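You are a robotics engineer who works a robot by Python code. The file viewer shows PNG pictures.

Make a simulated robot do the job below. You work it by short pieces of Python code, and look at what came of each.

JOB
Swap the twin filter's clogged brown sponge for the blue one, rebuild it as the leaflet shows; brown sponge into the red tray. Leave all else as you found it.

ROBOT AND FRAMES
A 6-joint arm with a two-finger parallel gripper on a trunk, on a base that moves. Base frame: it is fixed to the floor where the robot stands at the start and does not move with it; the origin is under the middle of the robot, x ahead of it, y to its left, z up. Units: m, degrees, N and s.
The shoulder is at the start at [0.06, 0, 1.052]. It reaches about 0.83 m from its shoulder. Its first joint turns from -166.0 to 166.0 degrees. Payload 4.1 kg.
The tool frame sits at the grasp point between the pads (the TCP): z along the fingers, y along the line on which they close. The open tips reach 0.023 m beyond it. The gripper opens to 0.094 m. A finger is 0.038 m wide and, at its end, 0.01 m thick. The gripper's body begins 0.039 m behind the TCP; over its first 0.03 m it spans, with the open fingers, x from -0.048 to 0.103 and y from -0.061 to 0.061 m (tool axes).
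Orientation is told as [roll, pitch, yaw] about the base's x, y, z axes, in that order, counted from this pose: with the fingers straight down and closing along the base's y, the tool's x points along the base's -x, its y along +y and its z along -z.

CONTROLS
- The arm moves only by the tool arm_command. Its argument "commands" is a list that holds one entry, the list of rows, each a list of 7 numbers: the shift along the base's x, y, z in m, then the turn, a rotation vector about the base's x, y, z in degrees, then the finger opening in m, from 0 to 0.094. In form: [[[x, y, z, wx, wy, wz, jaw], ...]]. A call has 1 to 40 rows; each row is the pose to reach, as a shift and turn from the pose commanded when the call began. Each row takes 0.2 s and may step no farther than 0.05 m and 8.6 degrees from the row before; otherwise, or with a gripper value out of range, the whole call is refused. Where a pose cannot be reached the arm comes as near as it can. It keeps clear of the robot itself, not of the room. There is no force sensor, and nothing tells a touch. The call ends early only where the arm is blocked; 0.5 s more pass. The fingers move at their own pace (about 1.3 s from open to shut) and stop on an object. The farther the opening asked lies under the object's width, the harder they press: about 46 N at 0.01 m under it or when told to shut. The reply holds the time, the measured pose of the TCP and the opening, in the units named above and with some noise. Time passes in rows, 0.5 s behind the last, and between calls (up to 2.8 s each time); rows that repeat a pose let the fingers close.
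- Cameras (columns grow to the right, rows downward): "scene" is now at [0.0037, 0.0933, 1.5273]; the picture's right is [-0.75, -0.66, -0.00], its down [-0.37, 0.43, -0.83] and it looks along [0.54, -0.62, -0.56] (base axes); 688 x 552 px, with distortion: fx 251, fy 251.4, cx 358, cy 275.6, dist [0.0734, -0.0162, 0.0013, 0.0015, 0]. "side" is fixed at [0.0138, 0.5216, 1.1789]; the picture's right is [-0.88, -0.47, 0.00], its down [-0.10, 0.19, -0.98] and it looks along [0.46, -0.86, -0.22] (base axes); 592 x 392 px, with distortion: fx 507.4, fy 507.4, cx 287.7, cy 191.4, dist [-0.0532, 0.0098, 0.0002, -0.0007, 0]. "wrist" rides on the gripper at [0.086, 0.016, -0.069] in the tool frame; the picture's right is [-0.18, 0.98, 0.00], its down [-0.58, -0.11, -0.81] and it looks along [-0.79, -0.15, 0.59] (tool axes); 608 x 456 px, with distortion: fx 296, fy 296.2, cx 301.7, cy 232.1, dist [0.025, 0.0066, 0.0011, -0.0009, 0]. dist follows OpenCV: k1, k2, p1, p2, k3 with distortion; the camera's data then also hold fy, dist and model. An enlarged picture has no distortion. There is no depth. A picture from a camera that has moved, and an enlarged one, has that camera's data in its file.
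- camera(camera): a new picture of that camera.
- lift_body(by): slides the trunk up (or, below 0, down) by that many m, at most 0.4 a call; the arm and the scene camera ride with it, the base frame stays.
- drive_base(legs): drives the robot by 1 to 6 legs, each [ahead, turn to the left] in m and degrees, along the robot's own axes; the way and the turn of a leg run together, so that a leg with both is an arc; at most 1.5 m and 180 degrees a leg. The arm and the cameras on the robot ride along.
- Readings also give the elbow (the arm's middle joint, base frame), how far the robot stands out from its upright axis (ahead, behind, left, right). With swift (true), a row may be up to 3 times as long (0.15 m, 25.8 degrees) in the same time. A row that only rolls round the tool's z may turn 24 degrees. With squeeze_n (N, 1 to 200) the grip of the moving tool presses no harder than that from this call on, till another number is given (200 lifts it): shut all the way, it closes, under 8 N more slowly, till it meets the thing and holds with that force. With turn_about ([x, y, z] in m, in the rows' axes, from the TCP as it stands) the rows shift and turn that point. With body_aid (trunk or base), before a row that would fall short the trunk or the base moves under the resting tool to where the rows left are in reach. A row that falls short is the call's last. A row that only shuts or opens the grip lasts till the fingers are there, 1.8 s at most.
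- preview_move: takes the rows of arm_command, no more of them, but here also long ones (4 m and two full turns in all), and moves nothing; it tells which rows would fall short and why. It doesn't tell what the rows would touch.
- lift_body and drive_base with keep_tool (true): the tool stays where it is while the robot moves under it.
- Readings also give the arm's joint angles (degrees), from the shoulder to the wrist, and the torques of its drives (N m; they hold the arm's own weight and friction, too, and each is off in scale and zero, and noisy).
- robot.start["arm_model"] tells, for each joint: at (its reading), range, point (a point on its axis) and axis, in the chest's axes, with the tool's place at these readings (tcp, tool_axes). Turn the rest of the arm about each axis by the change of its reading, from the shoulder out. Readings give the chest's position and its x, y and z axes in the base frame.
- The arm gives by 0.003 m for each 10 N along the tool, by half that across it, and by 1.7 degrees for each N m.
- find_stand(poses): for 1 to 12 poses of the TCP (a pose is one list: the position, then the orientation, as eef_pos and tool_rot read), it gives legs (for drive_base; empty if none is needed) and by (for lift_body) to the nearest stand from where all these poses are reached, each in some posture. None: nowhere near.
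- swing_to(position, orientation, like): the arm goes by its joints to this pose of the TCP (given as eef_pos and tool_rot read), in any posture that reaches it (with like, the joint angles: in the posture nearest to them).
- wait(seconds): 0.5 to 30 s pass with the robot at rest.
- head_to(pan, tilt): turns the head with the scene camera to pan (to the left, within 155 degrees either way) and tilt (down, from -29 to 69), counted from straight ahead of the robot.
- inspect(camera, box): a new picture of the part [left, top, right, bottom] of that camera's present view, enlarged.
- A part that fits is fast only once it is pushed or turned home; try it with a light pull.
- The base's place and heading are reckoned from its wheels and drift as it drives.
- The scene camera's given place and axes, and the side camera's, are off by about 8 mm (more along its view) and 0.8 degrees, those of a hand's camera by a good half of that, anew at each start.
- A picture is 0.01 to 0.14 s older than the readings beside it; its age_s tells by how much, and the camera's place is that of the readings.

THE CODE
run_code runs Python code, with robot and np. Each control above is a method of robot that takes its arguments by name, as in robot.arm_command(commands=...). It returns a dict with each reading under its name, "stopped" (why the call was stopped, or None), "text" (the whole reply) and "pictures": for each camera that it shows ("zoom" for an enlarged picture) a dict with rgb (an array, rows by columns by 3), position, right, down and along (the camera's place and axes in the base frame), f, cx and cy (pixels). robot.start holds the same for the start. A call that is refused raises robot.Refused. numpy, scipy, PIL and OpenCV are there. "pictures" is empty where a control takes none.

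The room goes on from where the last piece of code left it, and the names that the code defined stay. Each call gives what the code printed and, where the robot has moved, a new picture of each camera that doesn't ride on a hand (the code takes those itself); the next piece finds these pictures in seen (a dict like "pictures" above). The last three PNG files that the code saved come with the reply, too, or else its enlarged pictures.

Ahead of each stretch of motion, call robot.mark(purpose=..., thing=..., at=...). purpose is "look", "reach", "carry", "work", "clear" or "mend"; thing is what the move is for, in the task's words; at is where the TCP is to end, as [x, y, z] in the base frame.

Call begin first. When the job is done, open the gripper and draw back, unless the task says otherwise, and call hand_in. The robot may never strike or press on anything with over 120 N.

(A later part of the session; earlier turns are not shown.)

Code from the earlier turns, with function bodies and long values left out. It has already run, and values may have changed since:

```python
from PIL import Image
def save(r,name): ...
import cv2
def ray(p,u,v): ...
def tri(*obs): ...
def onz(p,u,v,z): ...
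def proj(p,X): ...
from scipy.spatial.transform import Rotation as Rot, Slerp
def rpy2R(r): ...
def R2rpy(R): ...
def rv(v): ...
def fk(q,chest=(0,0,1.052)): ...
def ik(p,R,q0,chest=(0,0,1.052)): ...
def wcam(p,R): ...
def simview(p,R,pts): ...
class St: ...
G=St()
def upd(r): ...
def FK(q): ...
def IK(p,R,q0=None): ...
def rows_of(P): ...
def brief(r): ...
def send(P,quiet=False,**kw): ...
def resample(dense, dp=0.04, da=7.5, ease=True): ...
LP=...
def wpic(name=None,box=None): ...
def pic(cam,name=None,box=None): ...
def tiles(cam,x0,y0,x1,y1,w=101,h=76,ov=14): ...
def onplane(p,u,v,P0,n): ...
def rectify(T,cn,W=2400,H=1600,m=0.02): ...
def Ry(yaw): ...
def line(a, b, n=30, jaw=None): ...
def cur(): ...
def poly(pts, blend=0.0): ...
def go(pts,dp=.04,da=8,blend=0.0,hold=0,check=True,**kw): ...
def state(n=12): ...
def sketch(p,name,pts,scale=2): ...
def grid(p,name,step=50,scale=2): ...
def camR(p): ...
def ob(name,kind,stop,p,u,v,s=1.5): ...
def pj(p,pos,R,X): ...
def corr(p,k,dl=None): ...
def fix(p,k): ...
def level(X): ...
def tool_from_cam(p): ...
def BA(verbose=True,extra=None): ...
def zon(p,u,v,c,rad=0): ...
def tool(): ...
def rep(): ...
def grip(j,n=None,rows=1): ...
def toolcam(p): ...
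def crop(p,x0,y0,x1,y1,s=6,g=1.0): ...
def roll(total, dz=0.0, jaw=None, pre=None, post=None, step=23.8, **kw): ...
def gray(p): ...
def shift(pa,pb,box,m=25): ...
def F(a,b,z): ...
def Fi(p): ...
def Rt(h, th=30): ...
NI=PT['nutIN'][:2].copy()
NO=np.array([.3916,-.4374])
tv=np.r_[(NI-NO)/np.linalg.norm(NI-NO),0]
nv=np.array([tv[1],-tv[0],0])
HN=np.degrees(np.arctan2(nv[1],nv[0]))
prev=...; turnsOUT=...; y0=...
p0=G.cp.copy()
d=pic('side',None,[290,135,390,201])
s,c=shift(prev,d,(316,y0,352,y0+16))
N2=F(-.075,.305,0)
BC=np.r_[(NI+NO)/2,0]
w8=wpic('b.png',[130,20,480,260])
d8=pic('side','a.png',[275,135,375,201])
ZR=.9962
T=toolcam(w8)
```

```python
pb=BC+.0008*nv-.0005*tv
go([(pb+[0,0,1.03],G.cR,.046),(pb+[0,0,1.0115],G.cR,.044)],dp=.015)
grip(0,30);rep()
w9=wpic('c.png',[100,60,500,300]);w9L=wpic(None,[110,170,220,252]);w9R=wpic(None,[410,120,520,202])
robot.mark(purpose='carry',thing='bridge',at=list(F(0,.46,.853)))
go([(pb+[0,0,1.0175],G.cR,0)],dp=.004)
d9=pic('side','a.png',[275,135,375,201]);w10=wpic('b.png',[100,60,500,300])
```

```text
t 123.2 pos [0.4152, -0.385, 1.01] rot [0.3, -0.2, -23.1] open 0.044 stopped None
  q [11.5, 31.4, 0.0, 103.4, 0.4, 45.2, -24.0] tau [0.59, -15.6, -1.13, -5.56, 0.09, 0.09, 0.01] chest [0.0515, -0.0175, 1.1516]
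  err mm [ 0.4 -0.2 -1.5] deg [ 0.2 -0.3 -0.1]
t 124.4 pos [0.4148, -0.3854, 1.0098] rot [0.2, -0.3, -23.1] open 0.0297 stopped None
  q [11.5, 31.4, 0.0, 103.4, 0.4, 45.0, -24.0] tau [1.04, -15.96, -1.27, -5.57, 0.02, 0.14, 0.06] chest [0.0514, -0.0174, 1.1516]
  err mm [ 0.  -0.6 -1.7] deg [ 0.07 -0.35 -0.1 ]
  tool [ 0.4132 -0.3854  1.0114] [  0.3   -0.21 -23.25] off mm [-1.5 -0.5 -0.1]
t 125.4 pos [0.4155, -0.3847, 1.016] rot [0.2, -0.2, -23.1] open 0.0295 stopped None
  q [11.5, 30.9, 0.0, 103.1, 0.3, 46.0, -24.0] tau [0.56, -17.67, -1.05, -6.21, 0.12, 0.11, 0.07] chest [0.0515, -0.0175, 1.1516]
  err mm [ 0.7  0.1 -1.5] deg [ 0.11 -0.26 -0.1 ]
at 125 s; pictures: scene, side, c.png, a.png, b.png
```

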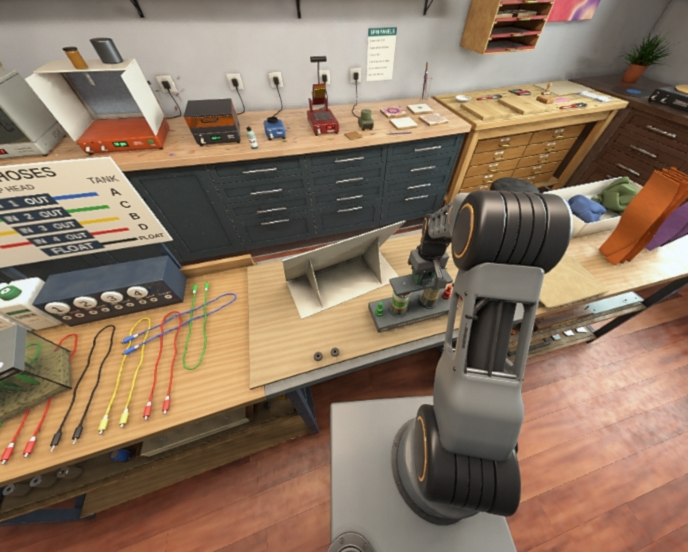

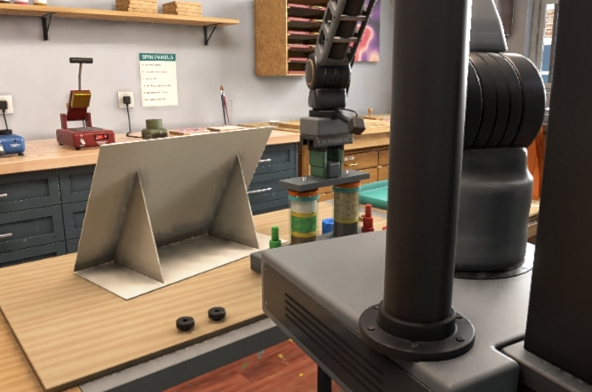

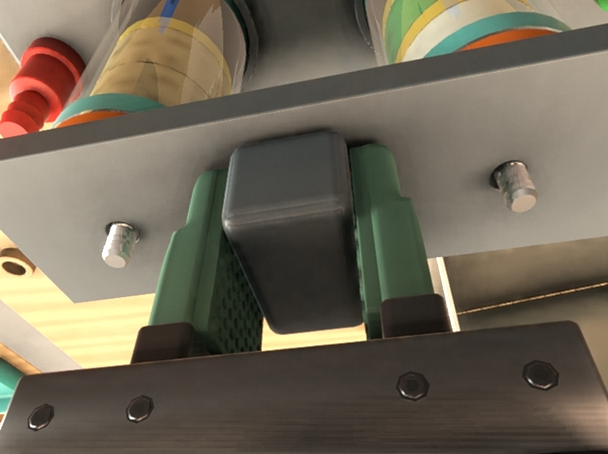

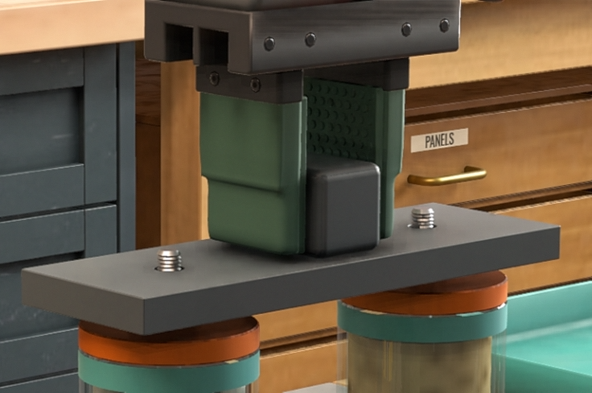

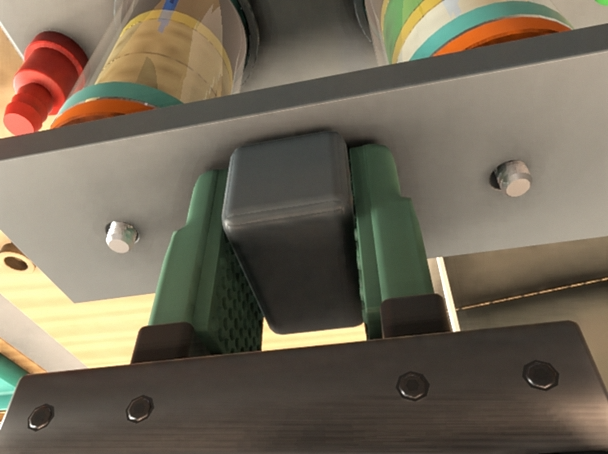

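```python
BRp=pb.copy();BRR=G.cR.copy()
B1=F(-.003,.462,0)
go([(pb+[0,0,1.042],G.cR,0)],dp=.01)
go([(pb+[0,0,1.07],G.cR,0),(F(-.03,.15,1.07),Ry(15),0),(F(-.03,.38,1.0),Ry(55),0),(B1+[0,0,.91],Ry(HN+90),0),(B1+[0,0,.858],Ry(HN+90),0)],blend=.03,dp=.035)
go([(B1+[0,0,.8535],G.cR,0)]);rep()
dB1=pic('side','c.png',[30,230,230,362])
robot.mark(purpose='clear',thing='bridge',at=[B1[0],B1[1],.92])
grip(.048);B1R=G.cR.copy();B1p=G.cp.copy()
robot.mark(purpose='reach',thing='orange cap of the IN column',at=[*NI,.988])
go([(B1+[0,0,.92],G.cR,.05),(F(-.04,.3,1.05),G.cR,.07),(F(0,.04,1.06),G.cR,.076),(F(0,0,1.035),G.cR,.076)],blend=.03)
r11=G.r;rep()
w11=wpic('b.png',[170,20,440,220]);d11=pic('side','a.png',[262,150,362,216])
```

```text
t 126.7 pos [0.4155, -0.3848, 1.0411] rot [0.2, 0.0, -23.2] open 0.0295 stopped None
  q [11.4, 28.2, 0.0, 102.3, 0.3, 49.6, -23.9] tau [0.22, -16.49, -0.93, -6.71, 0.1, 0.1, 0.05] chest [0.0515, -0.0174, 1.1516]
  err mm [ 0.7  0.  -0.9] deg [ 0.18 -0.08 -0.2 ]
t 131.3 pos [0.6139, 0.096, 0.8577] rot [0.3, -0.2, 66.7] open 0.0295 stopped None
  q [-51.3, 61.0, 0.0, 79.4, 0.5, 39.7, -51.2] tau [1.26, -21.91, -1.02, -5.6, 0.12, 0.26, 0.1] chest [0.0517, -0.0173, 1.1516]
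  err mm [-0.8  0.3 -0.3] deg [ 0.3  0.2 -0.3]
t 131.9 pos [0.6136, 0.0948, 0.853] rot [0.3, -0.1, 66.7] open 0.0295 stopped None
  q [-51.3, 61.9, 0.0, 78.7, 0.5, 39.6, -51.2] tau [0.99, -21.36, -1.11, -6.0, 0.11, 0.03, 0.08] chest [0.0518, -0.0173, 1.1516]
  err mm [-1.1 -0.9 -0.5] deg [ 0.21  0.24 -0.3 ]
  tool [0.6138 0.0956 0.8529] [ 0.27 -0.17 66.63] off mm [-0.8 -0.1 -0.6]
t 132.9 pos [0.6139, 0.0953, 0.8531] rot [0.3, -0.1, 67.2] open 0.0477 stopped None
  q [-51.2, 61.8, 0.0, 78.8, 0.5, 39.5, -51.7] tau [0.25, -19.95, -0.9, -5.31, 0.13, 0.15, 0.02] chest [0.0515, -0.0173, 1.1517]
  err mm [-0.8 -0.4 -0.4] deg [0.21 0.24 0.2 ]
t 137.1 pos [0.439, -0.3322, 1.0336] rot [-0.1, 0.1, 67.1] open 0.0756 stopped None
  q [4.3, 26.1, 0.0, 107.4, -0.1, 46.4, -106.7] tau [0.87, -14.64, -0.73, -6.16, 0.08, 0.06, 0.05] chest [0.0515, -0.0175, 1.1516]
  err mm [ 2.1 -1.5 -1.4] deg [-0.13 -0.05  0.1 ]
  tool [ 0.4374 -0.3317  1.034 ] [-0.07  0.02 67.08] off mm [ 0.5 -1.  -1. ]
at 137 s; pictures: scene, side, c.png, b.png, a.png
```

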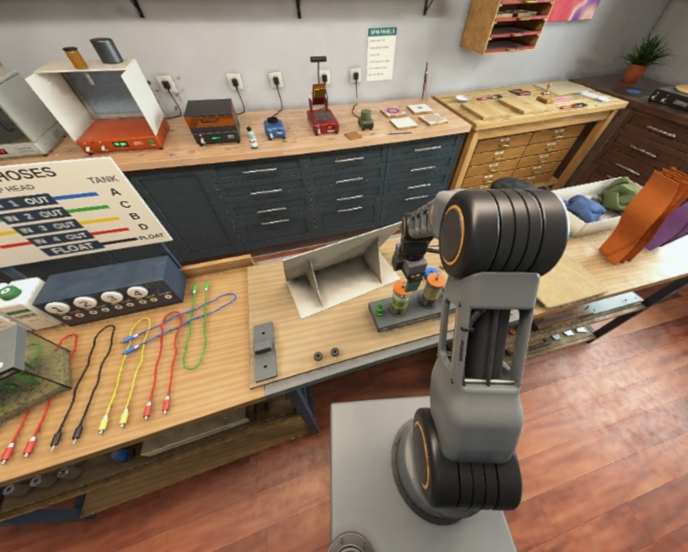

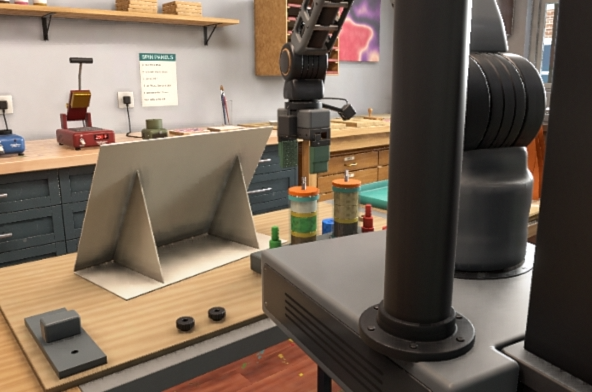

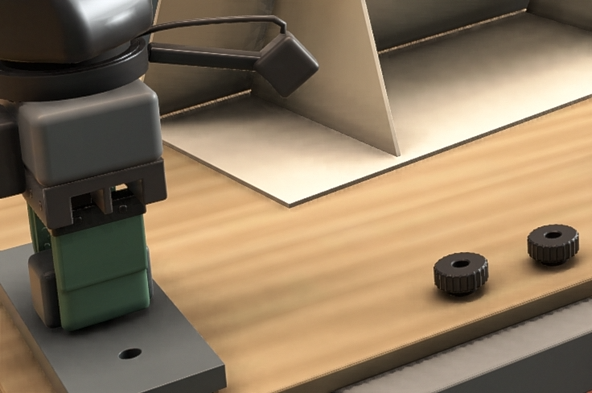

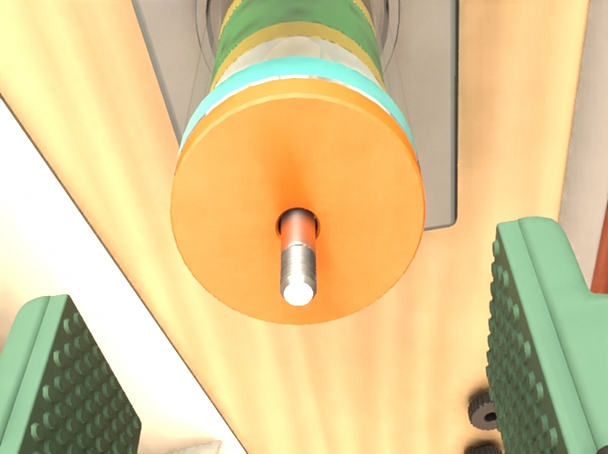

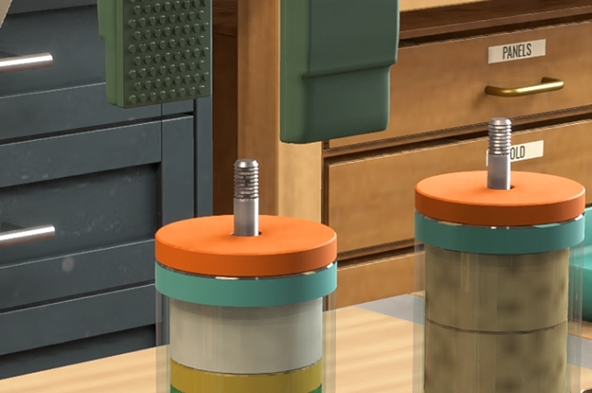

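```python
ZR=.995
Z=fix(d11,'d');print('cap top',zon(Z,246,232,NI),'cap bot',zon(Z,246,277,NI,.029),'rod',zon(Z,246,162,NI))
T=toolcam(w11);e=onz(T,298,292,1.034-ZR);print('rod in tool',e,'hole',onz(T,298,223,1.034-.972),'world',onz(fix(w11,'w'),298,292,ZR))
pc=F(0,0,0)+.7*(G.cR@np.r_[e[:2],0]);print(pc)
go([(pc+[0,0,1.008],G.cR,.072),(pc+[0,0,.989],G.cR,.07)],dp=.015)
d12=pic('side','c.png',[262,160,362,226]);rep()
grip(0,20);rep()
w12=wpic(None,[170,80,440,280])
robot.mark(purpose='carry',thing='orange cap',at=list(F(-.065,.375,.84)))
go([(pc+[0,0,.995],G.cR,0)],dp=.004)
d13=pic('side','a.png',[262,160,362,226]);w13=wpic('b.png',[170,80,440,280])
```

```text
cap top 0.972 cap bot 0.9638 rod 0.9952
rod in tool [-0.001  0.001  0.039] hole [0.0006 0.0014 0.062 ] world [ 0.4369 -0.3305  0.995 ]
[ 0.43652246 -0.32979644  0.        ]
t 138.5 pos [0.4357, -0.3303, 0.9886] rot [0.0, 0.1, 67.0] open 0.0704 stopped None
  q [4.4, 30.9, 0.0, 109.1, -0.1, 39.9, -106.8] tau [0.9, -15.65, -1.04, -5.27, 0.07, 0.09, 0.02] chest [0.0514, -0.0174, 1.1516]
  err mm [-0.8 -0.5 -0.4] deg [-0.09  0.04  0.  ]
  tool [ 0.4341 -0.3315  0.9887] [-0.08  0.1  67.06] off mm [-2.5 -1.7 -0.3]
t 139.9 pos [0.436, -0.3318, 0.9894] rot [-0.1, 0.0, 67.1] open 0.0577 stopped None
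  q [4.4, 31.0, 0.0, 108.9, 0.1, 40.0, -107.0] tau [1.69, -15.34, -1.05, -3.91, -0.12, 0.64, 0.03] chest [0.0517, -0.0174, 1.1517]
  err mm [-0.5 -2.   0.4] deg [-0.04 -0.09  0.1 ]
  tool [ 0.4367 -0.3324  0.9893] [-0.15 -0.04 66.97] off mm [ 0.2 -2.6  0.3]
t 140.8 pos [0.4373, -0.3316, 0.995] rot [0.0, 0.0, 67.1] open 0.0577 stopped None
  q [4.4, 30.4, 0.0, 108.7, 0.0, 40.8, -106.9] tau [0.61, -16.24, -0.82, -4.74, 0.0, 0.65, 0.14] chest [0.0517, -0.0176, 1.1516]
  err mm [ 0.8 -1.8  0. ] deg [0.  0.  0.1]
at 141 s; pictures: scene, side, c.png, a.png, b.png
```

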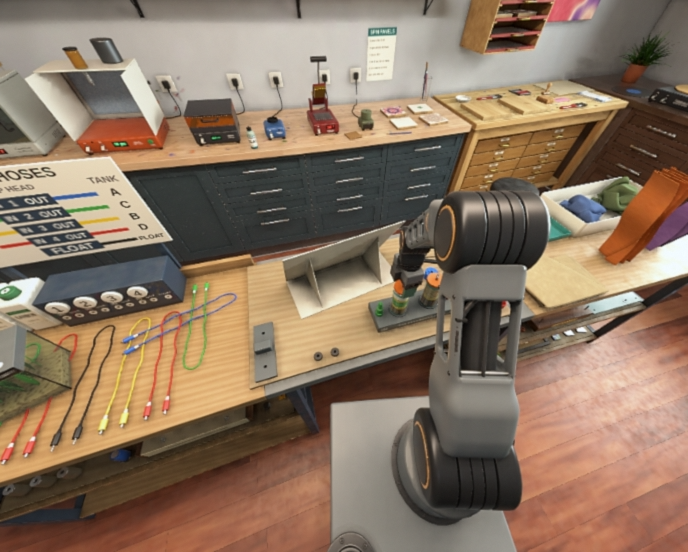

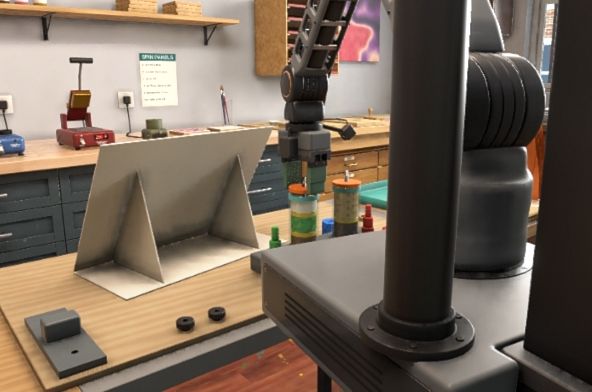

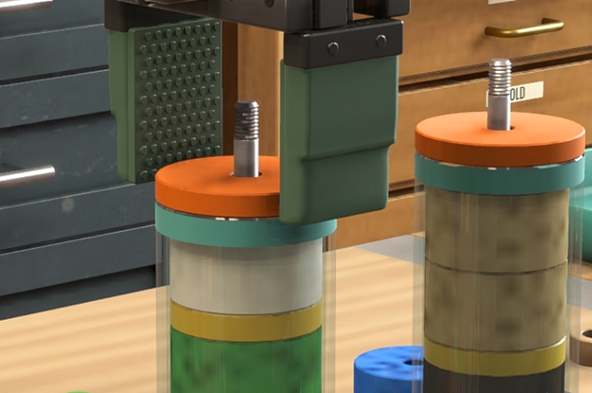

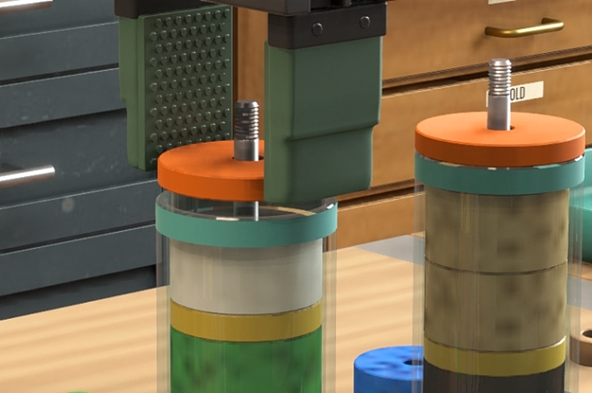

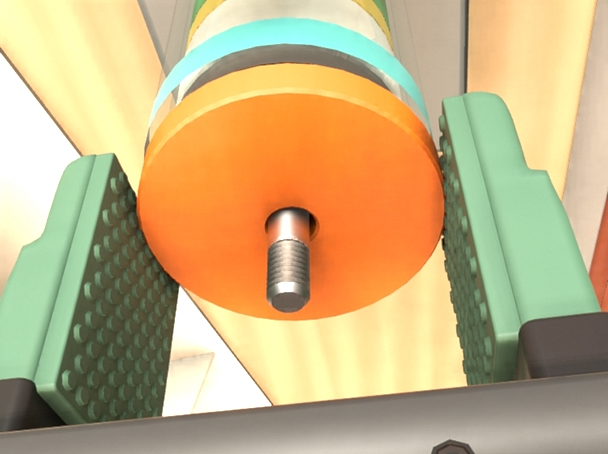

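```python
C1=F(-.065,.372,0)
go([(pc+[0,0,1.028],G.cR,0)],dp=.012)
go([(pc+[0,0,1.05],G.cR,0),(F(-.05,.2,1.04),G.cR,0),(C1+[0,0,.90],G.cR,0),(C1+[0,0,.844],G.cR,0)],blend=.03,dp=.035)
go([(C1+[0,0,.839],G.cR,0)]);rep()
dC1=pic('side','c.png',[70,280,200,366])
robot.mark(purpose='clear',thing='orange cap',at=[C1[0],C1[1],.9])
grip(.072);C1R=G.cR.copy();C1p=G.cp.copy()
robot.mark(purpose='reach',thing='clear tube of the IN column',at=[*NI,.966])
pt=F(0,0,0)
go([(C1+[0,0,.90],G.cR,.072),(F(-.04,.2,1.04),G.cR,.074),(F(0,.03,1.05),G.cR,.074),(pt+[0,0,1.02],G.cR,.074),(pt+[0,0,.99],G.cR,.074)],blend=.02)
rep();w14=wpic('b.png',[170,80,440,280]);print(onz(toolcam(w14),298,310,.99-ZR))
```

```text
t 141.9 pos [0.4374, -0.3301, 1.0275] rot [0.0, -0.1, 67.1] open 0.0577 stopped None
  q [4.3, 26.3, 0.0, 108.3, 0.0, 45.5, -106.8] tau [0.7, -14.7, -0.97, -6.05, 0.06, 0.22, 0.01] chest [0.0515, -0.0174, 1.1517]
  err mm [ 0.9 -0.3 -0.5] deg [ 0.09 -0.04  0.1 ]
t 145.6 pos [0.5223, 0.0373, 0.8458] rot [0.0, -0.1, 67.1] open 0.0577 stopped None
  q [-47.3, 51.4, 0.0, 105.9, 0.1, 22.8, -55.3] tau [0.02, -18.17, -0.83, -3.79, 0.02, 0.01, 0.09] chest [0.0514, -0.0174, 1.1517]
  err mm [-0.1  0.2  1.8] deg [ 0.09 -0.04  0.1 ]
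t 146.6 pos [0.5217, 0.0378, 0.8401] rot [0.0, -0.1, 67.1] open 0.0577 stopped None
  q [-47.2, 52.2, 0.0, 105.4, 0.1, 22.5, -55.3] tau [0.9, -17.46, -1.04, -3.95, 0.07, 0.1, 0.08] chest [0.0515, -0.0173, 1.1516]
  err mm [-0.7  0.7  1.1] deg [ 0.09 -0.04  0.1 ]
  tool [0.5203 0.0362 0.8398] [ 0.07  0.04 67.13] off mm [-2.1 -0.9  0.8]
t 147.4 pos [0.5224, 0.0365, 0.8394] rot [0.0, -0.1, 67.1] open 0.0717 stopped None
  q [-47.1, 52.3, 0.0, 105.2, 0.1, 22.6, -55.4] tau [0.59, -17.28, -1.28, -3.71, 0.08, 0.15, 0.03] chest [0.0515, -0.0173, 1.1516]
  err mm [-0.  -0.6  0.4] deg [ 0.09 -0.04  0.1 ]
t 150.9 pos [0.437, -0.3316, 0.9911] rot [0.0, -0.1, 67.2] open 0.0739 stopped None
  q [4.5, 31.0, 0.0, 108.5, 0.2, 40.5, -107.3] tau [-0.03, -15.86, -0.76, -5.42, 0.0, -0.02, 0.09] chest [0.0513, -0.0174, 1.1517]
  err mm [ 0.1 -0.9  1.1] deg [ 0.09 -0.04  0.2 ]
  tool [ 0.4356 -0.3327  0.9915] [-0.11 -0.16 67.17] off mm [-1.3 -1.9  1.5]
[ 0.0016  0.0013 -0.005 ]
at 151 s; pictures: scene, side, c.png, b.png
```

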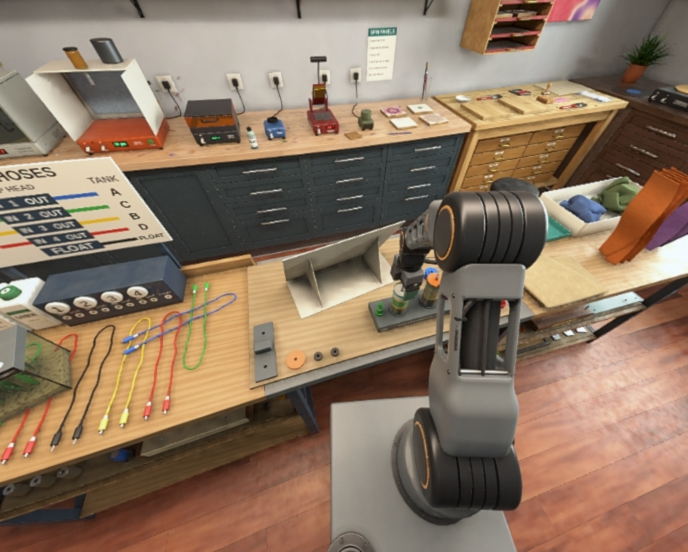

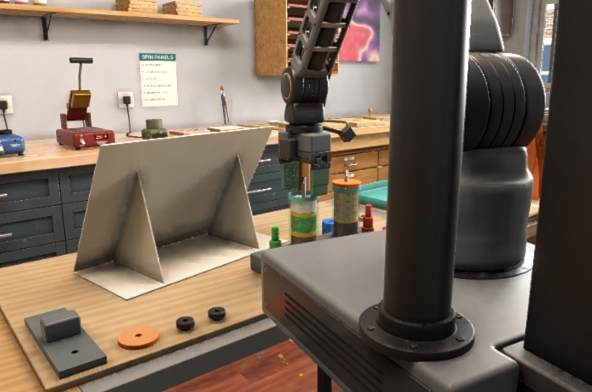

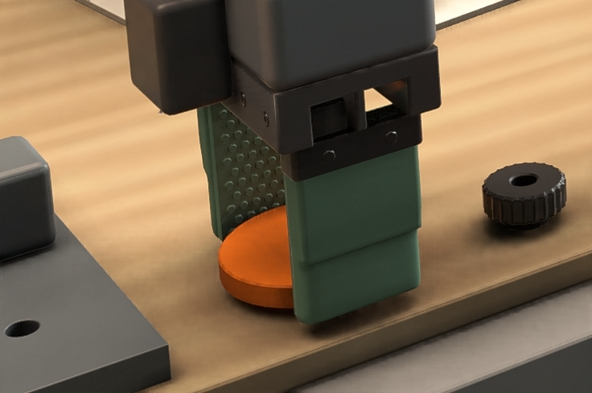

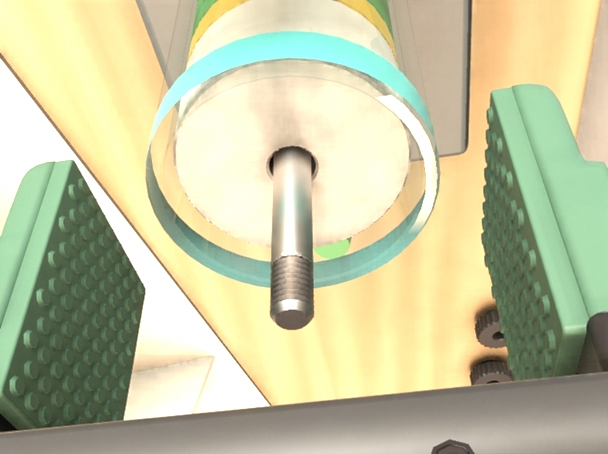

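```python
e=onz(toolcam(w14),292,320,.9912-ZR);print(e,onz(toolcam(w14),293,163,.9912-.954))
pt=pt+.6*(G.cR@np.r_[e[:2],0]);print(pt)
go([(pt+[0,0,.967],G.cR,.072)],dp=.012)
grip(0,20);rep()
w15=wpic('c.png',[170,80,440,280])
robot.mark(purpose='carry',thing='clear tube',at=list(F(.025,.365,.932)))
go([(pt+[0,0,.973],G.cR,0)],dp=.004)
d15=pic('side','a.png',[250,165,380,251]);w16=wpic('b.png',[170,80,440,280])
```

```text
[-0.0024 -0.0006 -0.0038] [-0.0006 -0.      0.0372]
[ 0.43778735 -0.32952952  0.        ]
t 152.0 pos [0.4374, -0.3321, 0.9654] rot [0.1, -0.1, 67.2] open 0.0716 stopped None
  q [4.4, 34.2, 0.0, 108.5, 0.2, 37.4, -107.1] tau [0.52, -15.48, -0.88, -5.53, 0.09, 0.15, 0.09] chest [0.0515, -0.0174, 1.1516]
  err mm [-0.4 -2.6 -1.6] deg [0.13 0.05 0.2 ]
t 153.3 pos [0.439, -0.3312, 0.967] rot [0.1, -0.1, 67.2] open 0.0587 stopped None
  q [4.3, 34.1, 0.0, 108.5, 0.1, 37.4, -107.1] tau [0.27, -16.54, -0.7, -4.99, 0.14, 0.06, 0.0] chest [0.0514, -0.0174, 1.1516]
  err mm [ 1.2 -1.7  0. ] deg [0.13 0.05 0.2 ]
  tool [ 0.4378 -0.3332  0.9666] [ 0.04 -0.14 67.2 ] off mm [-0.  -3.7 -0.4]
t 154.2 pos [0.4393, -0.33, 0.9734] rot [0.1, -0.1, 67.2] open 0.0587 stopped None
  q [4.2, 33.3, 0.0, 108.7, 0.1, 38.0, -106.9] tau [0.87, -15.89, -0.9, -5.36, 0.16, 0.2, 0.0] chest [0.0514, -0.0173, 1.1516]
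  err mm [ 1.5 -0.5  0.4] deg [0.13 0.05 0.2 ]
at 154 s; pictures: scene, side, c.png, a.png, b.png
```

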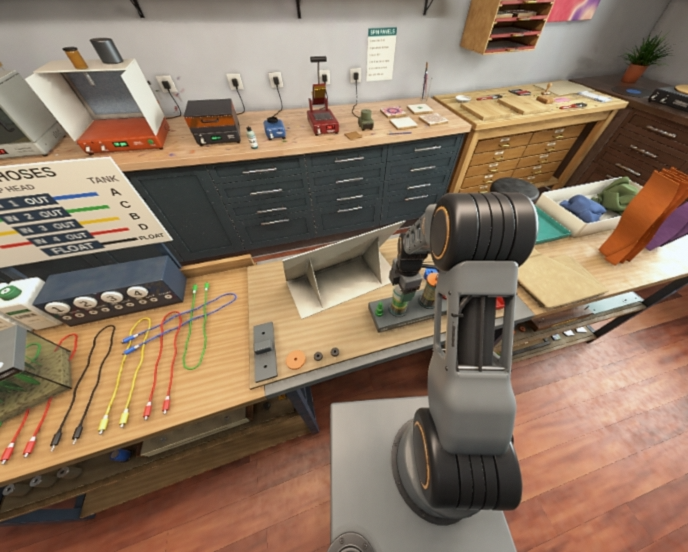

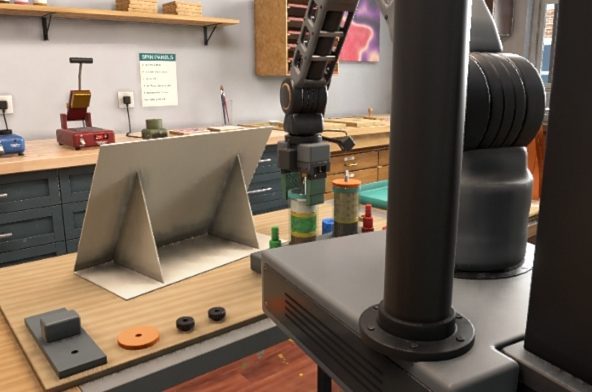

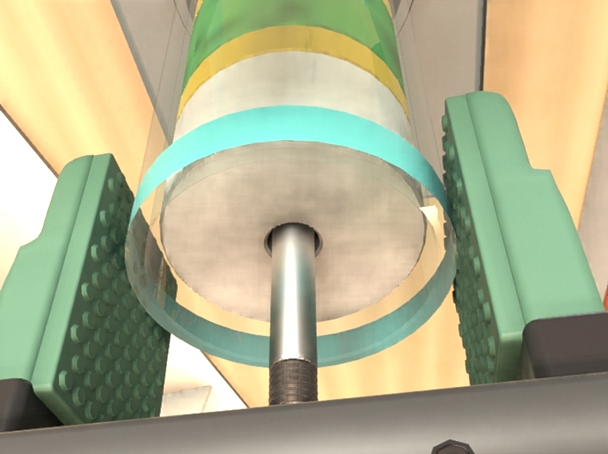

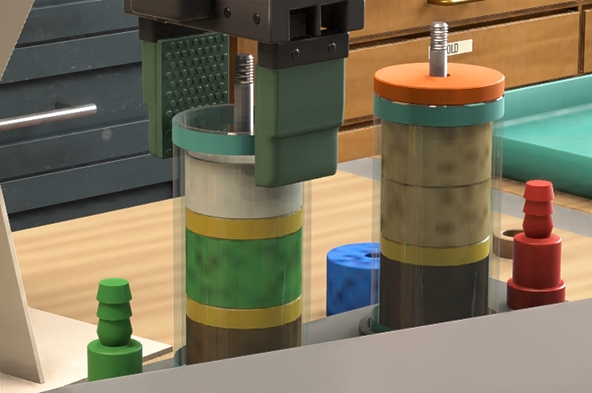

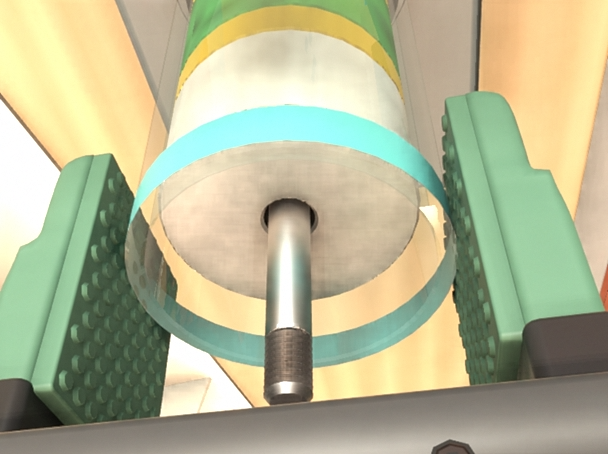

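```python
T1=F(.018,.368,0)
pt2=F(0,0,0)+.5*(pt-F(0,0,0))
go([(pt2+[0,0,1.0],G.cR,0),(pt2+[0,0,1.125],G.cR,0)],dp=.02)
d16=pic('side','c.png',[235,110,395,260])
go([(pt2+[0,0,1.145],G.cR,0),(F(-.01,.2,1.13),G.cR,0),(T1+[0,0,1.01],G.cR,0),(T1+[0,0,.936],G.cR,0)],blend=.03,dp=.035)
rep();dT=pic('side','a.png',[70,200,200,340])
```

```text
t 156.4 pos [0.4382, -0.3327, 1.1251] rot [0.1, -0.1, 67.2] open 0.0587 stopped None
  q [4.6, 17.6, 0.0, 102.3, 0.1, 60.2, -107.3] tau [0.89, -14.73, -0.76, -6.99, 0.07, 0.05, 0.12] chest [0.0514, -0.0174, 1.1516]
  err mm [ 0.9 -2.6  0.1] deg [0.13 0.05 0.2 ]
t 159.8 pos [0.5991, 0.0015, 0.9324] rot [0.1, -0.1, 67.2] open 0.0587 stopped None
  q [-41.3, 46.5, 0.0, 92.6, 0.2, 40.9, -61.4] tau [0.83, -19.43, -0.83, -5.76, 0.07, 0.13, 0.02] chest [0.0516, -0.0173, 1.1517]
  err mm [ 1.8  0.5 -3.6] deg [0.13 0.05 0.2 ]
  tool [0.5965 0.001  0.9334] [ 0.   -0.12 67.26] off mm [-0.8  0.  -2.6]
at 160 s; pictures: scene, side, c.png, a.png
```

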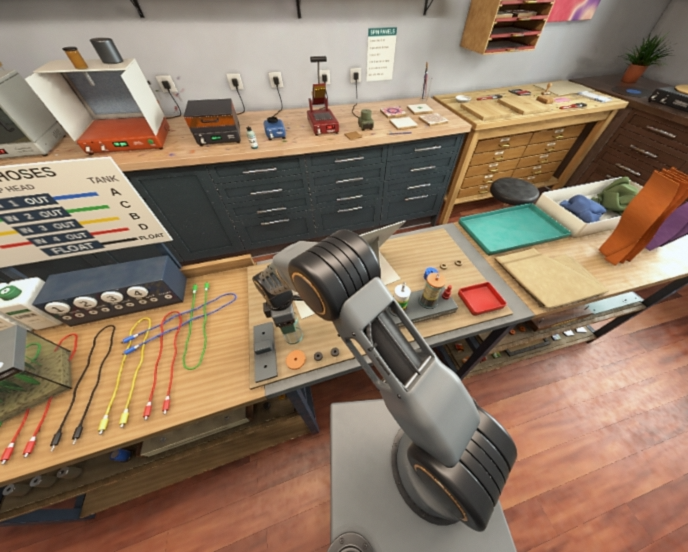

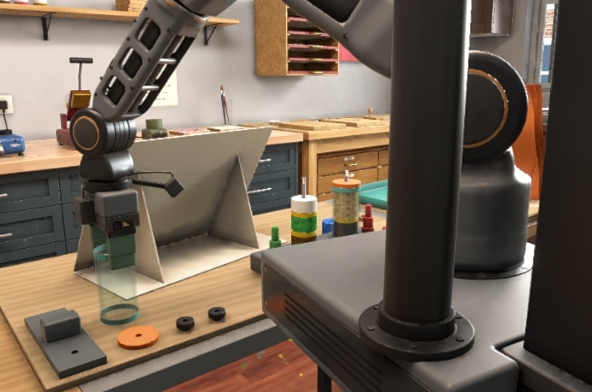

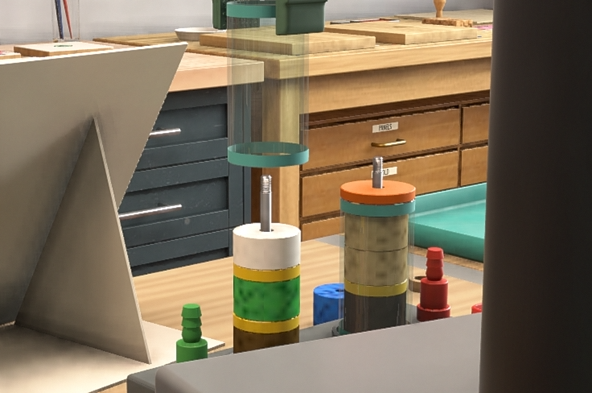

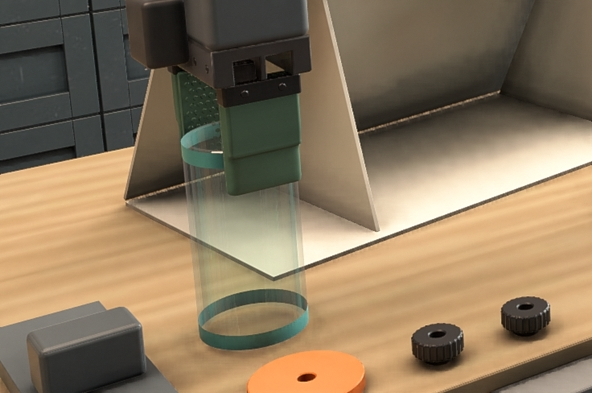

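```python
go([(T1+[0,0,.9318],G.cR,0)]);rep()
robot.mark(purpose='clear',thing='clear tube',at=[T1[0],T1[1],1.0])
grip(.076);T1R=G.cR.copy();T1p=G.cp.copy();rep()
dT=pic('side','a.png',[70,200,200,340])
d17=pic('side','b.png',[255,168,355,250]);Z=fix(d17,'d')
# rough collision model, in the filter's frame
def gpts(p,R,jaw):
    P=[(x,s*(jaw/2+t),z) for x in(-.019,0,.019) for s in(-1,1) for t in(0,.011) for z in(.023,0,-.035)]
    P+=[(x,y,z) for x in(-.025,.025) for y in(-.05,-.025,0,.025,.05) for z in(-.039,-.065,-.095)]
    P+=[(-.048,y,z) for y in(-.016,.016) for z in(-.047,-.085)]
    P+=[(x,y,z) for x,z in((.09,-.066),(.113,-.083),(.1,-.1),(.078,-.083),(.055,-.092)) for y in(0,.017,.034)]
    P+=[(.042*np.cos(a),.042*np.sin(a),z) for a in np.arange(8)*np.pi/4 for z in(-.11,-.145,-.18,-.21)]
    return p+np.array(P)@R.T
def apts(q):
    _,_,J=FK(q);return np.array([J[4]+(J[5]-J[4])*s for s in np.linspace(0,1,6)])
CYL={'IN':(0,0,.026,.956),'rodIN':(0,0,.004,.995),'OUT':(0,-.116,.03,.972),'rodOUT':(0,-.116,.004,.995),'gn':(0,.07,.012,.91),'rn':(0,-.186,.012,.91),'tube':(.018,.368,.03,.929),'n1':(-.078,.25,.014,.828),'n2':(-.075,.305,.014,.828),'blue':(.125,-.2,.025,.846)}
BOX={'base':(-.049,.049,-.212,.096,.849),'mat':(-.18,.5,-1,1,.813),'tray':(-.085,.024,-.391,-.261,.837)}
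def clear(W,rad=0,skip=()):
    d=W-np.r_[NI,0];a=d@nv;b=d@tv;z=W[:,2];out={}
    for k,(ca,cb,r,zt) in CYL.items():
        if k in skip: continue
        h=np.hypot(a-ca,b-cb)-r;v=z-zt;out[k]=np.where((h<0)&(v<0),np.maximum(h,v),np.hypot(h.clip(0),v.clip(0))).min()-rad
    for k,(a0,a1,b0,b1,zt) in BOX.items():
        if k in skip: continue
        q=np.array([np.maximum(a0-a,a-a1),np.maximum(b0-b,b-b1),z-zt]);out[k]=np.where(q.max(0)<0,q.max(0),np.linalg.norm(q.clip(0),axis=0)).min()-rad
    out['leaf']=np.linalg.norm(W[:,None]-LP[None],axis=2).min()-rad-.005
    c=(W-G.c)@G.C;q=np.array([c[:,0]-.2,np.abs(c[:,1]-.03)-.185,c[:,2]+.19]);out['chest']=np.linalg.norm(q.clip(0),axis=0).min()-rad
    return out
def audit(P,q0=None,skip=(),step=1):
    q=G.q if q0 is None else q0;worst={};Q=[]
    for i,(p,R,j) in enumerate(P[::step]):
        q,err=IK(p,R,q);Q.append(q)
        if err>.01: print('ik err',i,err,q)
        for cl in (clear(gpts(p,R,max(j,.049)),0,skip),clear(apts(q),.042,skip)):
            for k,v in cl.items():
                if k not in worst or v<worst[k][0]: worst[k]=(round(float(v),3),i)
    print(sorted(worst.items(),key=lambda x:x[1][0])[:6]);return np.array(Q)
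DG=.006
def gp(c,h,ze,th=30):
    a=np.radians(HN+h);f=np.array([np.cos(a),np.sin(a),0]);t=np.radians(th)
    return np.r_[c[:2],ze+.019/np.cos(t)+DG*np.tan(t)]-DG*f
RI=F(0,0,0)
pre=gp(RI,0,.939)-.045*Rt(0)[:,2]
qB,_=IK(pre,Rt(0),[13,25,0,138,150,45,8]);print(pre,qB)
up=poly([(T1+[0,0,.995],G.cR,.076)])
qa,_=IK(T1+[0,0,.995],G.cR);qm,_=IK(pre+[0,0,.06]-.0*nv,Rt(0),qB);print(qa,qm)
dense=list(up)
for s in np.linspace(0,1,60)[1:]:
    q=qa+(qm-qa)*s;q[1]-=8*np.sin(np.pi*s)
    p,R,_=FK(q);dense.append((p,R,.076-.008*s))
dense+=line(dense[-1],(pre,Rt(0),.068),20)[1:]
PP=np.array([d[0] for d in dense]);from scipy.ndimage import uniform_filter1d
N=len(dense);dense=[(PP[i-min(5,i,N-1-i):i+min(5,i,N-1-i)+1].mean(0),dense[i][1],dense[i][2]) for i in range(N)]
P=resample(dense,.04,8);print(len(P));Q=audit(P);print(Q[::3]);print(np.array([Fi(p) for p,_,_ in P[::3]]))
print(robot.preview_move(commands=[rows_of(P)])['text'])
```

```text
t 160.4 pos [0.599, 0.0014, 0.9298] rot [0.1, -0.1, 67.2] open 0.0587 stopped None
  q [-41.4, 47.0, 0.0, 92.3, 0.1, 40.7, -61.3] tau [0.56, -19.68, -1.07, -5.41, 0.11, 0.04, 0.02] chest [0.0517, -0.0173, 1.1516]
  err mm [ 1.7  0.4 -2. ] deg [0.13 0.05 0.2 ]
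  tool [0.5984 0.0013 0.9298] [ 0.03 -0.1  67.19] off mm [ 1.1  0.3 -2. ]
t 161.2 pos [0.5981, 0.0023, 0.9297] rot [0.1, -0.1, 67.2] open 0.0753 stopped None
  q [-41.4, 47.0, 0.0, 92.4, 0.1, 40.6, -61.3] tau [1.14, -18.73, -0.79, -4.98, 0.12, 0.06, 0.03] chest [0.0515, -0.0173, 1.1516]
  err mm [ 0.8  1.3 -2.1] deg [0.13 0.05 0.2 ]
  tool [0.5974 0.0003 0.9296] [ 0.01 -0.07 67.26] off mm [ 0.1 -0.7 -2.2]
[ 0.39549818 -0.31314012  0.98690341] [ 17.2  29.1   0.  145.2 148.5  55.    3.5]
[-41.5  39.2   0.   92.9  -0.   47.9 -60.9] [ 17.3  14.7   0.  147.  142.   44.6  13.1]
37
[('tube', (0.008, 0)), ('IN', (0.023, 36)), ('rodIN', (0.033, 36)), ('OUT', (0.045, 36)), ('leaf', (0.049, 4)), ('gn', (0.058, 36))]
[[-41.5  44.1   0.   92.9  -0.   43.  -60.9]
 [-38.1  36.3   0.   96.    8.2  47.8 -56.7]
 [-32.6  31.9   0.  101.   21.5  47.5 -49.6]
 [-27.   27.7   0.  106.1  34.9  47.1 -42.7]
 [-21.4  24.    0.  111.2  48.3  46.8 -35.9]
 [-15.9  20.9   0.  116.3  61.5  46.5 -29.1]
 [-10.4  18.4   0.  121.4  74.7  46.2 -22.3]
 [ -5.   16.7   0.  126.4  87.7  46.  -15.6]
 [  0.3  15.5   0.  131.4 100.6  45.7  -8.9]
 [  5.6  14.9   0.  136.4 113.4  45.5  -2.2]
 [ 10.8  14.6   0.  141.3 126.   45.2   4.4]
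 [ 14.1  14.7   0.  145.7 140.7  44.3  10.7]
 [ 17.2  29.1   0.  145.2 148.5  55.    3.5]]
[[ 0.018   0.368   0.9516]
 [ 0.0134  0.3533  1.006 ]
 [ 0.0085  0.3328  1.0247]
 [ 0.0067  0.3123  1.0441]
 [ 0.0083  0.2902  1.0621]
 [ 0.0121  0.2644  1.0768]
 [ 0.0166  0.2334  1.0868]
 [ 0.0194  0.1965  1.091 ]
 [ 0.018   0.1543  1.0891]
 [ 0.0096  0.1079  1.0813]
 [-0.0082  0.0597  1.0684]
 [-0.031   0.019   1.0521]
 [-0.045   0.      0.9869]]
would fall short: row 25, 26, 27, 28, 29, 30, 31, 32, 33, 34, 35, 36, 37 (row 25: joint 4 at its end (1 is at the shoulder); short by 0.006 m and 72.0 degrees; another posture of the arm reaches the last pose; with body_aid the robot looks for a place from which the rows are in reach)
at 161 s; pictures: scene, side, a.png, b.png
```

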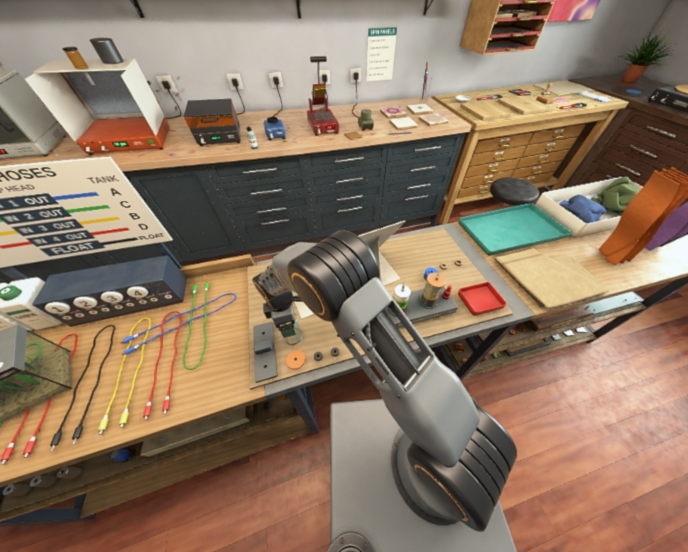

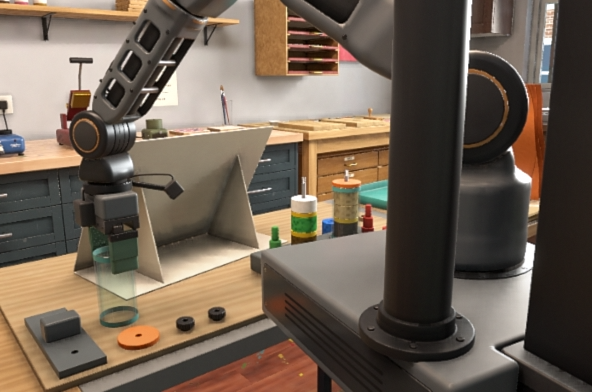

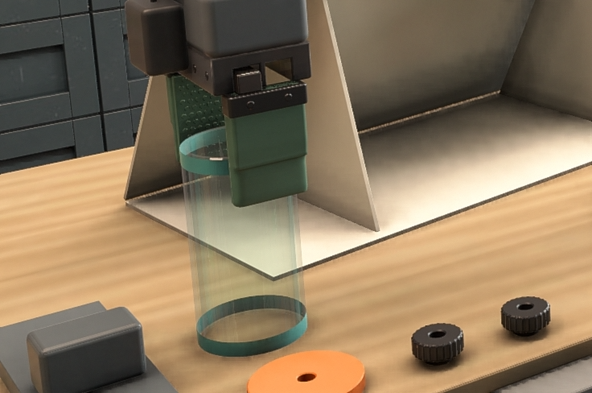

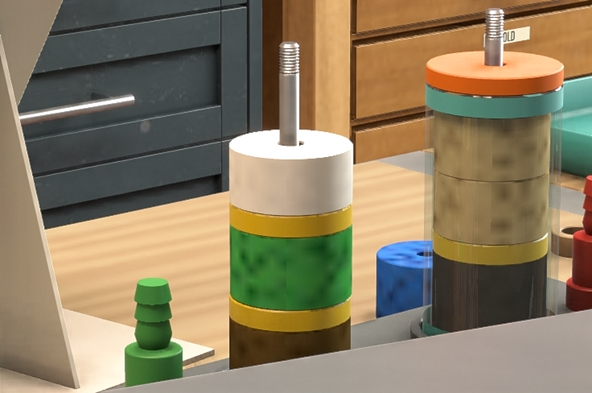

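```python
def rows_of(P):
    out=[];prev=np.zeros(3)
    for p,R,j in P:
        v=Rot.from_matrix(R@G.cR.T).as_rotvec(degrees=True);m=np.linalg.norm(v)
        if m>1e-6:
            w=v-360*v/m
            if np.linalg.norm(w-prev)<np.linalg.norm(v-prev): v=w
        prev=v;out.append(list(map(float,np.r_[p-G.cp,v,j])))
    return out
print([ (n,zon(Z,290,v,NI,r)) for n,v,r in [('rod',44,0),('wtop',143,0),('wtopE',156,.0245),('wbot',215,.0245),('g2bot',237,.0245),('grbot',310,.0245),('g1bot',332,.0245)]])
pre=gp(RI,0,.939)
hi=np.r_[pre[:2],1.048]
qm,_=IK(hi,Rt(0),qB);print(qm)
dense=list(up)
for s in np.linspace(0,1,60)[1:]:
    q=qa+(qm-qa)*s;q[1]-=5*np.sin(np.pi*s)
    p,R,_=FK(q);dense.append((p,R,.076-.008*s))
dense+=line(dense[-1],(np.r_[pre[:2],1.0],Rt(0),.068),24)[1:]
PP=np.array([d[0] for d in dense]);N=len(dense)
dense=[(PP[i-min(5,i,N-1-i):i+min(5,i,N-1-i)+1].mean(0),dense[i][1],dense[i][2]) for i in range(N)]
P=resample(dense,.035,8);print(len(P));Q=audit(P);print(Q[::4]);print(np.array([Fi(p) for p,_,_ in P[::4]]))
t=robot.preview_move(commands=[rows_of(P)])['text'];print(t)
if 'every row' in t:
    robot.mark(purpose='reach',thing='white pad',at=list(pre))
    send(P);rep();w18=wpic('b.png');d18=pic('side','a.png',[240,110,400,260])
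```

```text
[('rod', np.float64(0.9952)), ('wtop', np.float64(0.9545)), ('wtopE', np.float64(0.955)), ('wbot', np.float64(0.931)), ('g2bot', np.float64(0.922)), ('grbot', np.float64(0.8917)), ('g1bot', np.float64(0.8825))]
[ 13.4  18.1   0.  140.6 145.4  41.5  13.8]
37
[('tube', (0.008, 0)), ('IN', (0.018, 36)), ('rodIN', (0.03, 35)), ('OUT', (0.041, 36)), ('leaf', (0.047, 21)), ('gn', (0.063, 36))]
[[-41.5  44.4   0.   92.8  -0.   42.7 -60.9]
 [-36.9  36.2   0.   96.7  12.1  47.5 -54.6]
 [-30.   31.8   0.  102.7  30.4  46.7 -45.3]
 [-23.   27.9   0.  108.7  48.5  45.8 -36. ]
 [-16.2  24.7   0.  114.7  66.5  45.  -26.9]
 [ -9.4  22.2   0.  120.7  84.4  44.3 -17.8]
 [ -2.7  20.4   0.  126.6 102.2  43.6  -8.8]
 [  3.9  19.1   0.  132.5 119.8  42.8   0.3]
 [  9.9  18.3   0.  138.2 137.9  41.9   9.2]
 [ 13.4  28.2   0.  139.3 150.1  48.9   7.2]]
[[ 0.018   0.368   0.9492]
 [ 0.0123  0.3515  1.0047]
 [ 0.0096  0.3287  1.0231]
 [ 0.0152  0.3033  1.043 ]
 [ 0.0262  0.2697  1.0606]
 [ 0.0376  0.2246  1.0721]
 [ 0.043   0.1675  1.0753]
 [ 0.0356  0.1014  1.0696]
 [ 0.0118  0.034   1.0561]
 [-0.006   0.      1.    ]]
every row is in reach
t 169.6 pos [0.432, -0.3289, 1.0021] rot [0.1, 60.1, 156.9] open 0.0688 stopped None
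  q [13.6, 28.1, 0.0, 139.2, 149.9, 48.9, 7.3] tau [0.53, -13.44, -0.95, -3.27, 0.24, 1.17, -0.02] chest [0.0514, -0.0174, 1.1516]
  err mm [ 0.6 -0.5  2.1] deg [-0.09 -0.07 -0.18]
  tool [ 0.4313 -0.3294  1.0009] [  0.14  60.11 156.99] off mm [-0.1 -1.   0.9]
at 170 s; pictures: scene, side, b.png, a.png
```

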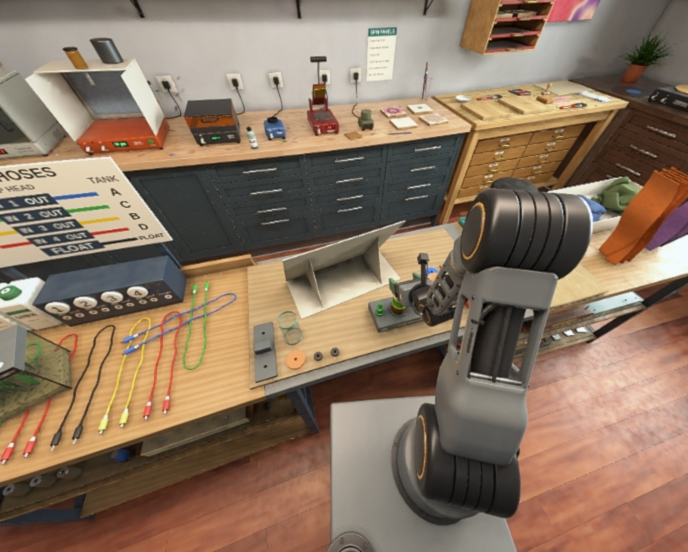

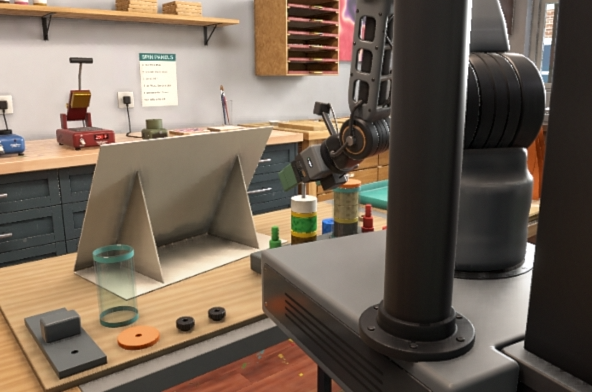

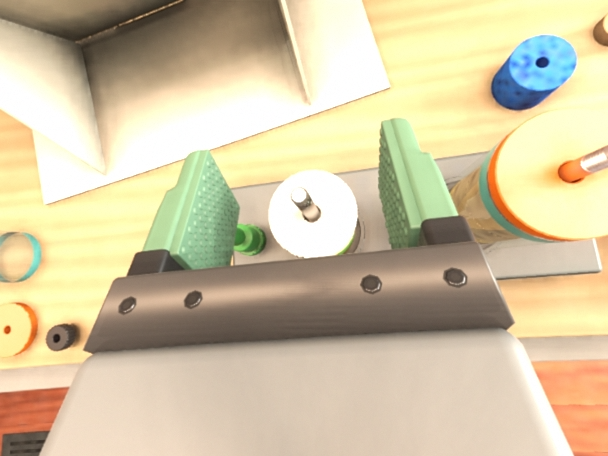

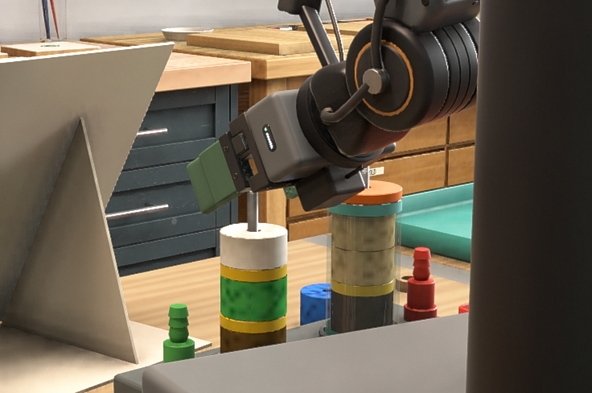

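```python
def relcam(p):
    # the wrist camera with the TCP as origin, base axes (turn from the picture's own data)
    q=fix(p,'w');a,R=tool_from_cam(p);q['position']=q['position']-a;return q
def hdg():
    z=G.cR[:,2];f=np.array([z[0],z[1],0]);f/=np.linalg.norm(f);return f,np.array([-f[1],f[0],0])
def look(zrel,half=.03,name=None,cen=None,f=None):
    # enlarged wrist picture round the grasp axis at the height zrel above the TCP
    f=hdg()[0] if f is None else f
    c=(DG*f if cen is None else np.r_[cen[:2],0])+[0,0,zrel];w=relcam(wpic());u=proj(w,c)
    h=max(38,int(296*half/((c-w['position'])@w['along'])*1.1));wd=int(h*4/3)
    x0=int(np.clip(u[0]-wd,0,608-2*wd));y0=int(np.clip(u[1]-h,0,456-2*h))
    return wpic(name,[x0,y0,x0+2*wd,y0+2*h])
def ortho(p,zrel,half=.03,n=500,cen=None,f=None,rings=(.005,.0245),gam=1.0):
    f=hdg()[0] if f is None else f;l=np.array([-f[1],f[0],0]);q=relcam(p)
    c=(DG*f if cen is None else np.r_[cen[:2],0])+[0,0,zrel];s=np.linspace(-half,half,n+1);A,B=np.meshgrid(s,s)
    Y=c-B[...,None]*f-A[...,None]*l-q['position'];z=Y@q['along']
    u=(q['f']*(Y@q['right'])/z+q['cx']).astype(np.float32);v=(q['f']*(Y@q['down'])/z+q['cy']).astype(np.float32)
    im=cv2.remap(p['rgb'],u,v,cv2.INTER_CUBIC);im=((im/255.)**gam*255).astype(np.uint8);o=im.copy();k=n/2/half
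    for r in rings: cv2.circle(o,(n//2,n//2),int(round(r*k)),(255,0,255),1,cv2.LINE_AA)
    cv2.drawMarker(o,(n//2,n//2),(255,0,255),cv2.MARKER_CROSS,12,1)
    return im,o
def fitc(im,half,r,search=.004,rr=.12,c0=(0,0),arc=None):
    # circle of about radius r by radial edge strength; returns (ahead, left, radius) in mm and the score
    n=im.shape[0]-1;k=n/2/half;g=cv2.GaussianBlur(im.astype(np.float32),(0,0),1.5)
    gx=cv2.Sobel(g,cv2.CV_32F,1,0);gy=cv2.Sobel(g,cv2.CV_32F,0,1)
    th=np.linspace(0,2*np.pi,90,endpoint=False) if arc is None else np.radians(np.linspace(arc[0],arc[1],70));C,S_=np.cos(th),np.sin(th)
    def sc(X,Y,Rr):
        u=(X[:,None]+Rr[:,None]*C).astype(np.float32);v=(Y[:,None]+Rr[:,None]*S_).astype(np.float32)
        e=np.linalg.norm(cv2.remap(gx,u,v,1)*C[:,None]+cv2.remap(gy,u,v,1)*S_[:,None],axis=2);return np.sqrt(e).mean(1)
    best=np.array([n/2-c0[1]*k,n/2-c0[0]*k,r*k]);sp=np.array([search*k,search*k,rr*r*k])
    for it,m in enumerate((41,11,11)):
        X,Y,Rr=[x.ravel() for x in np.meshgrid(np.linspace(-1,1,m)*sp[0]+best[0],np.linspace(-1,1,m)*sp[1]+best[1],np.linspace(-1,1,11)*sp[2]+best[2])]
        s=sc(X,Y,Rr);i=s.argmax();best=np.array([X[i],Y[i],Rr[i]]);sp=sp*np.array([3/m,3/m,.3])
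    return (np.array([n/2-best[1],n/2-best[0],best[2]])/k*1e3).round(2),round(float(s[i]),1)
def show(name,*ims): Image.fromarray(np.hstack(ims)).save(name)
zt=1.0009
w=look(ZR-zt,.012);i1,o1=ortho(w,ZR-zt,.012,rings=(.003,.004));print('rod tip',fitc(i1,.012,.003))
w=look(.955-zt,.03);i2,o2=ortho(w,.955-zt,.03,gam=2);print('white',fitc(i2,.03,.0245,rr=.04,arc=(150,390)))
show('a.png',o1,o2)
```

```text
rod tip (array([1.86, 0.83, 3.03]), 21.7)
white (array([ 0.51,  0.4 , 24.89]), 21.3)
at 170 s; pictures: a.png
```

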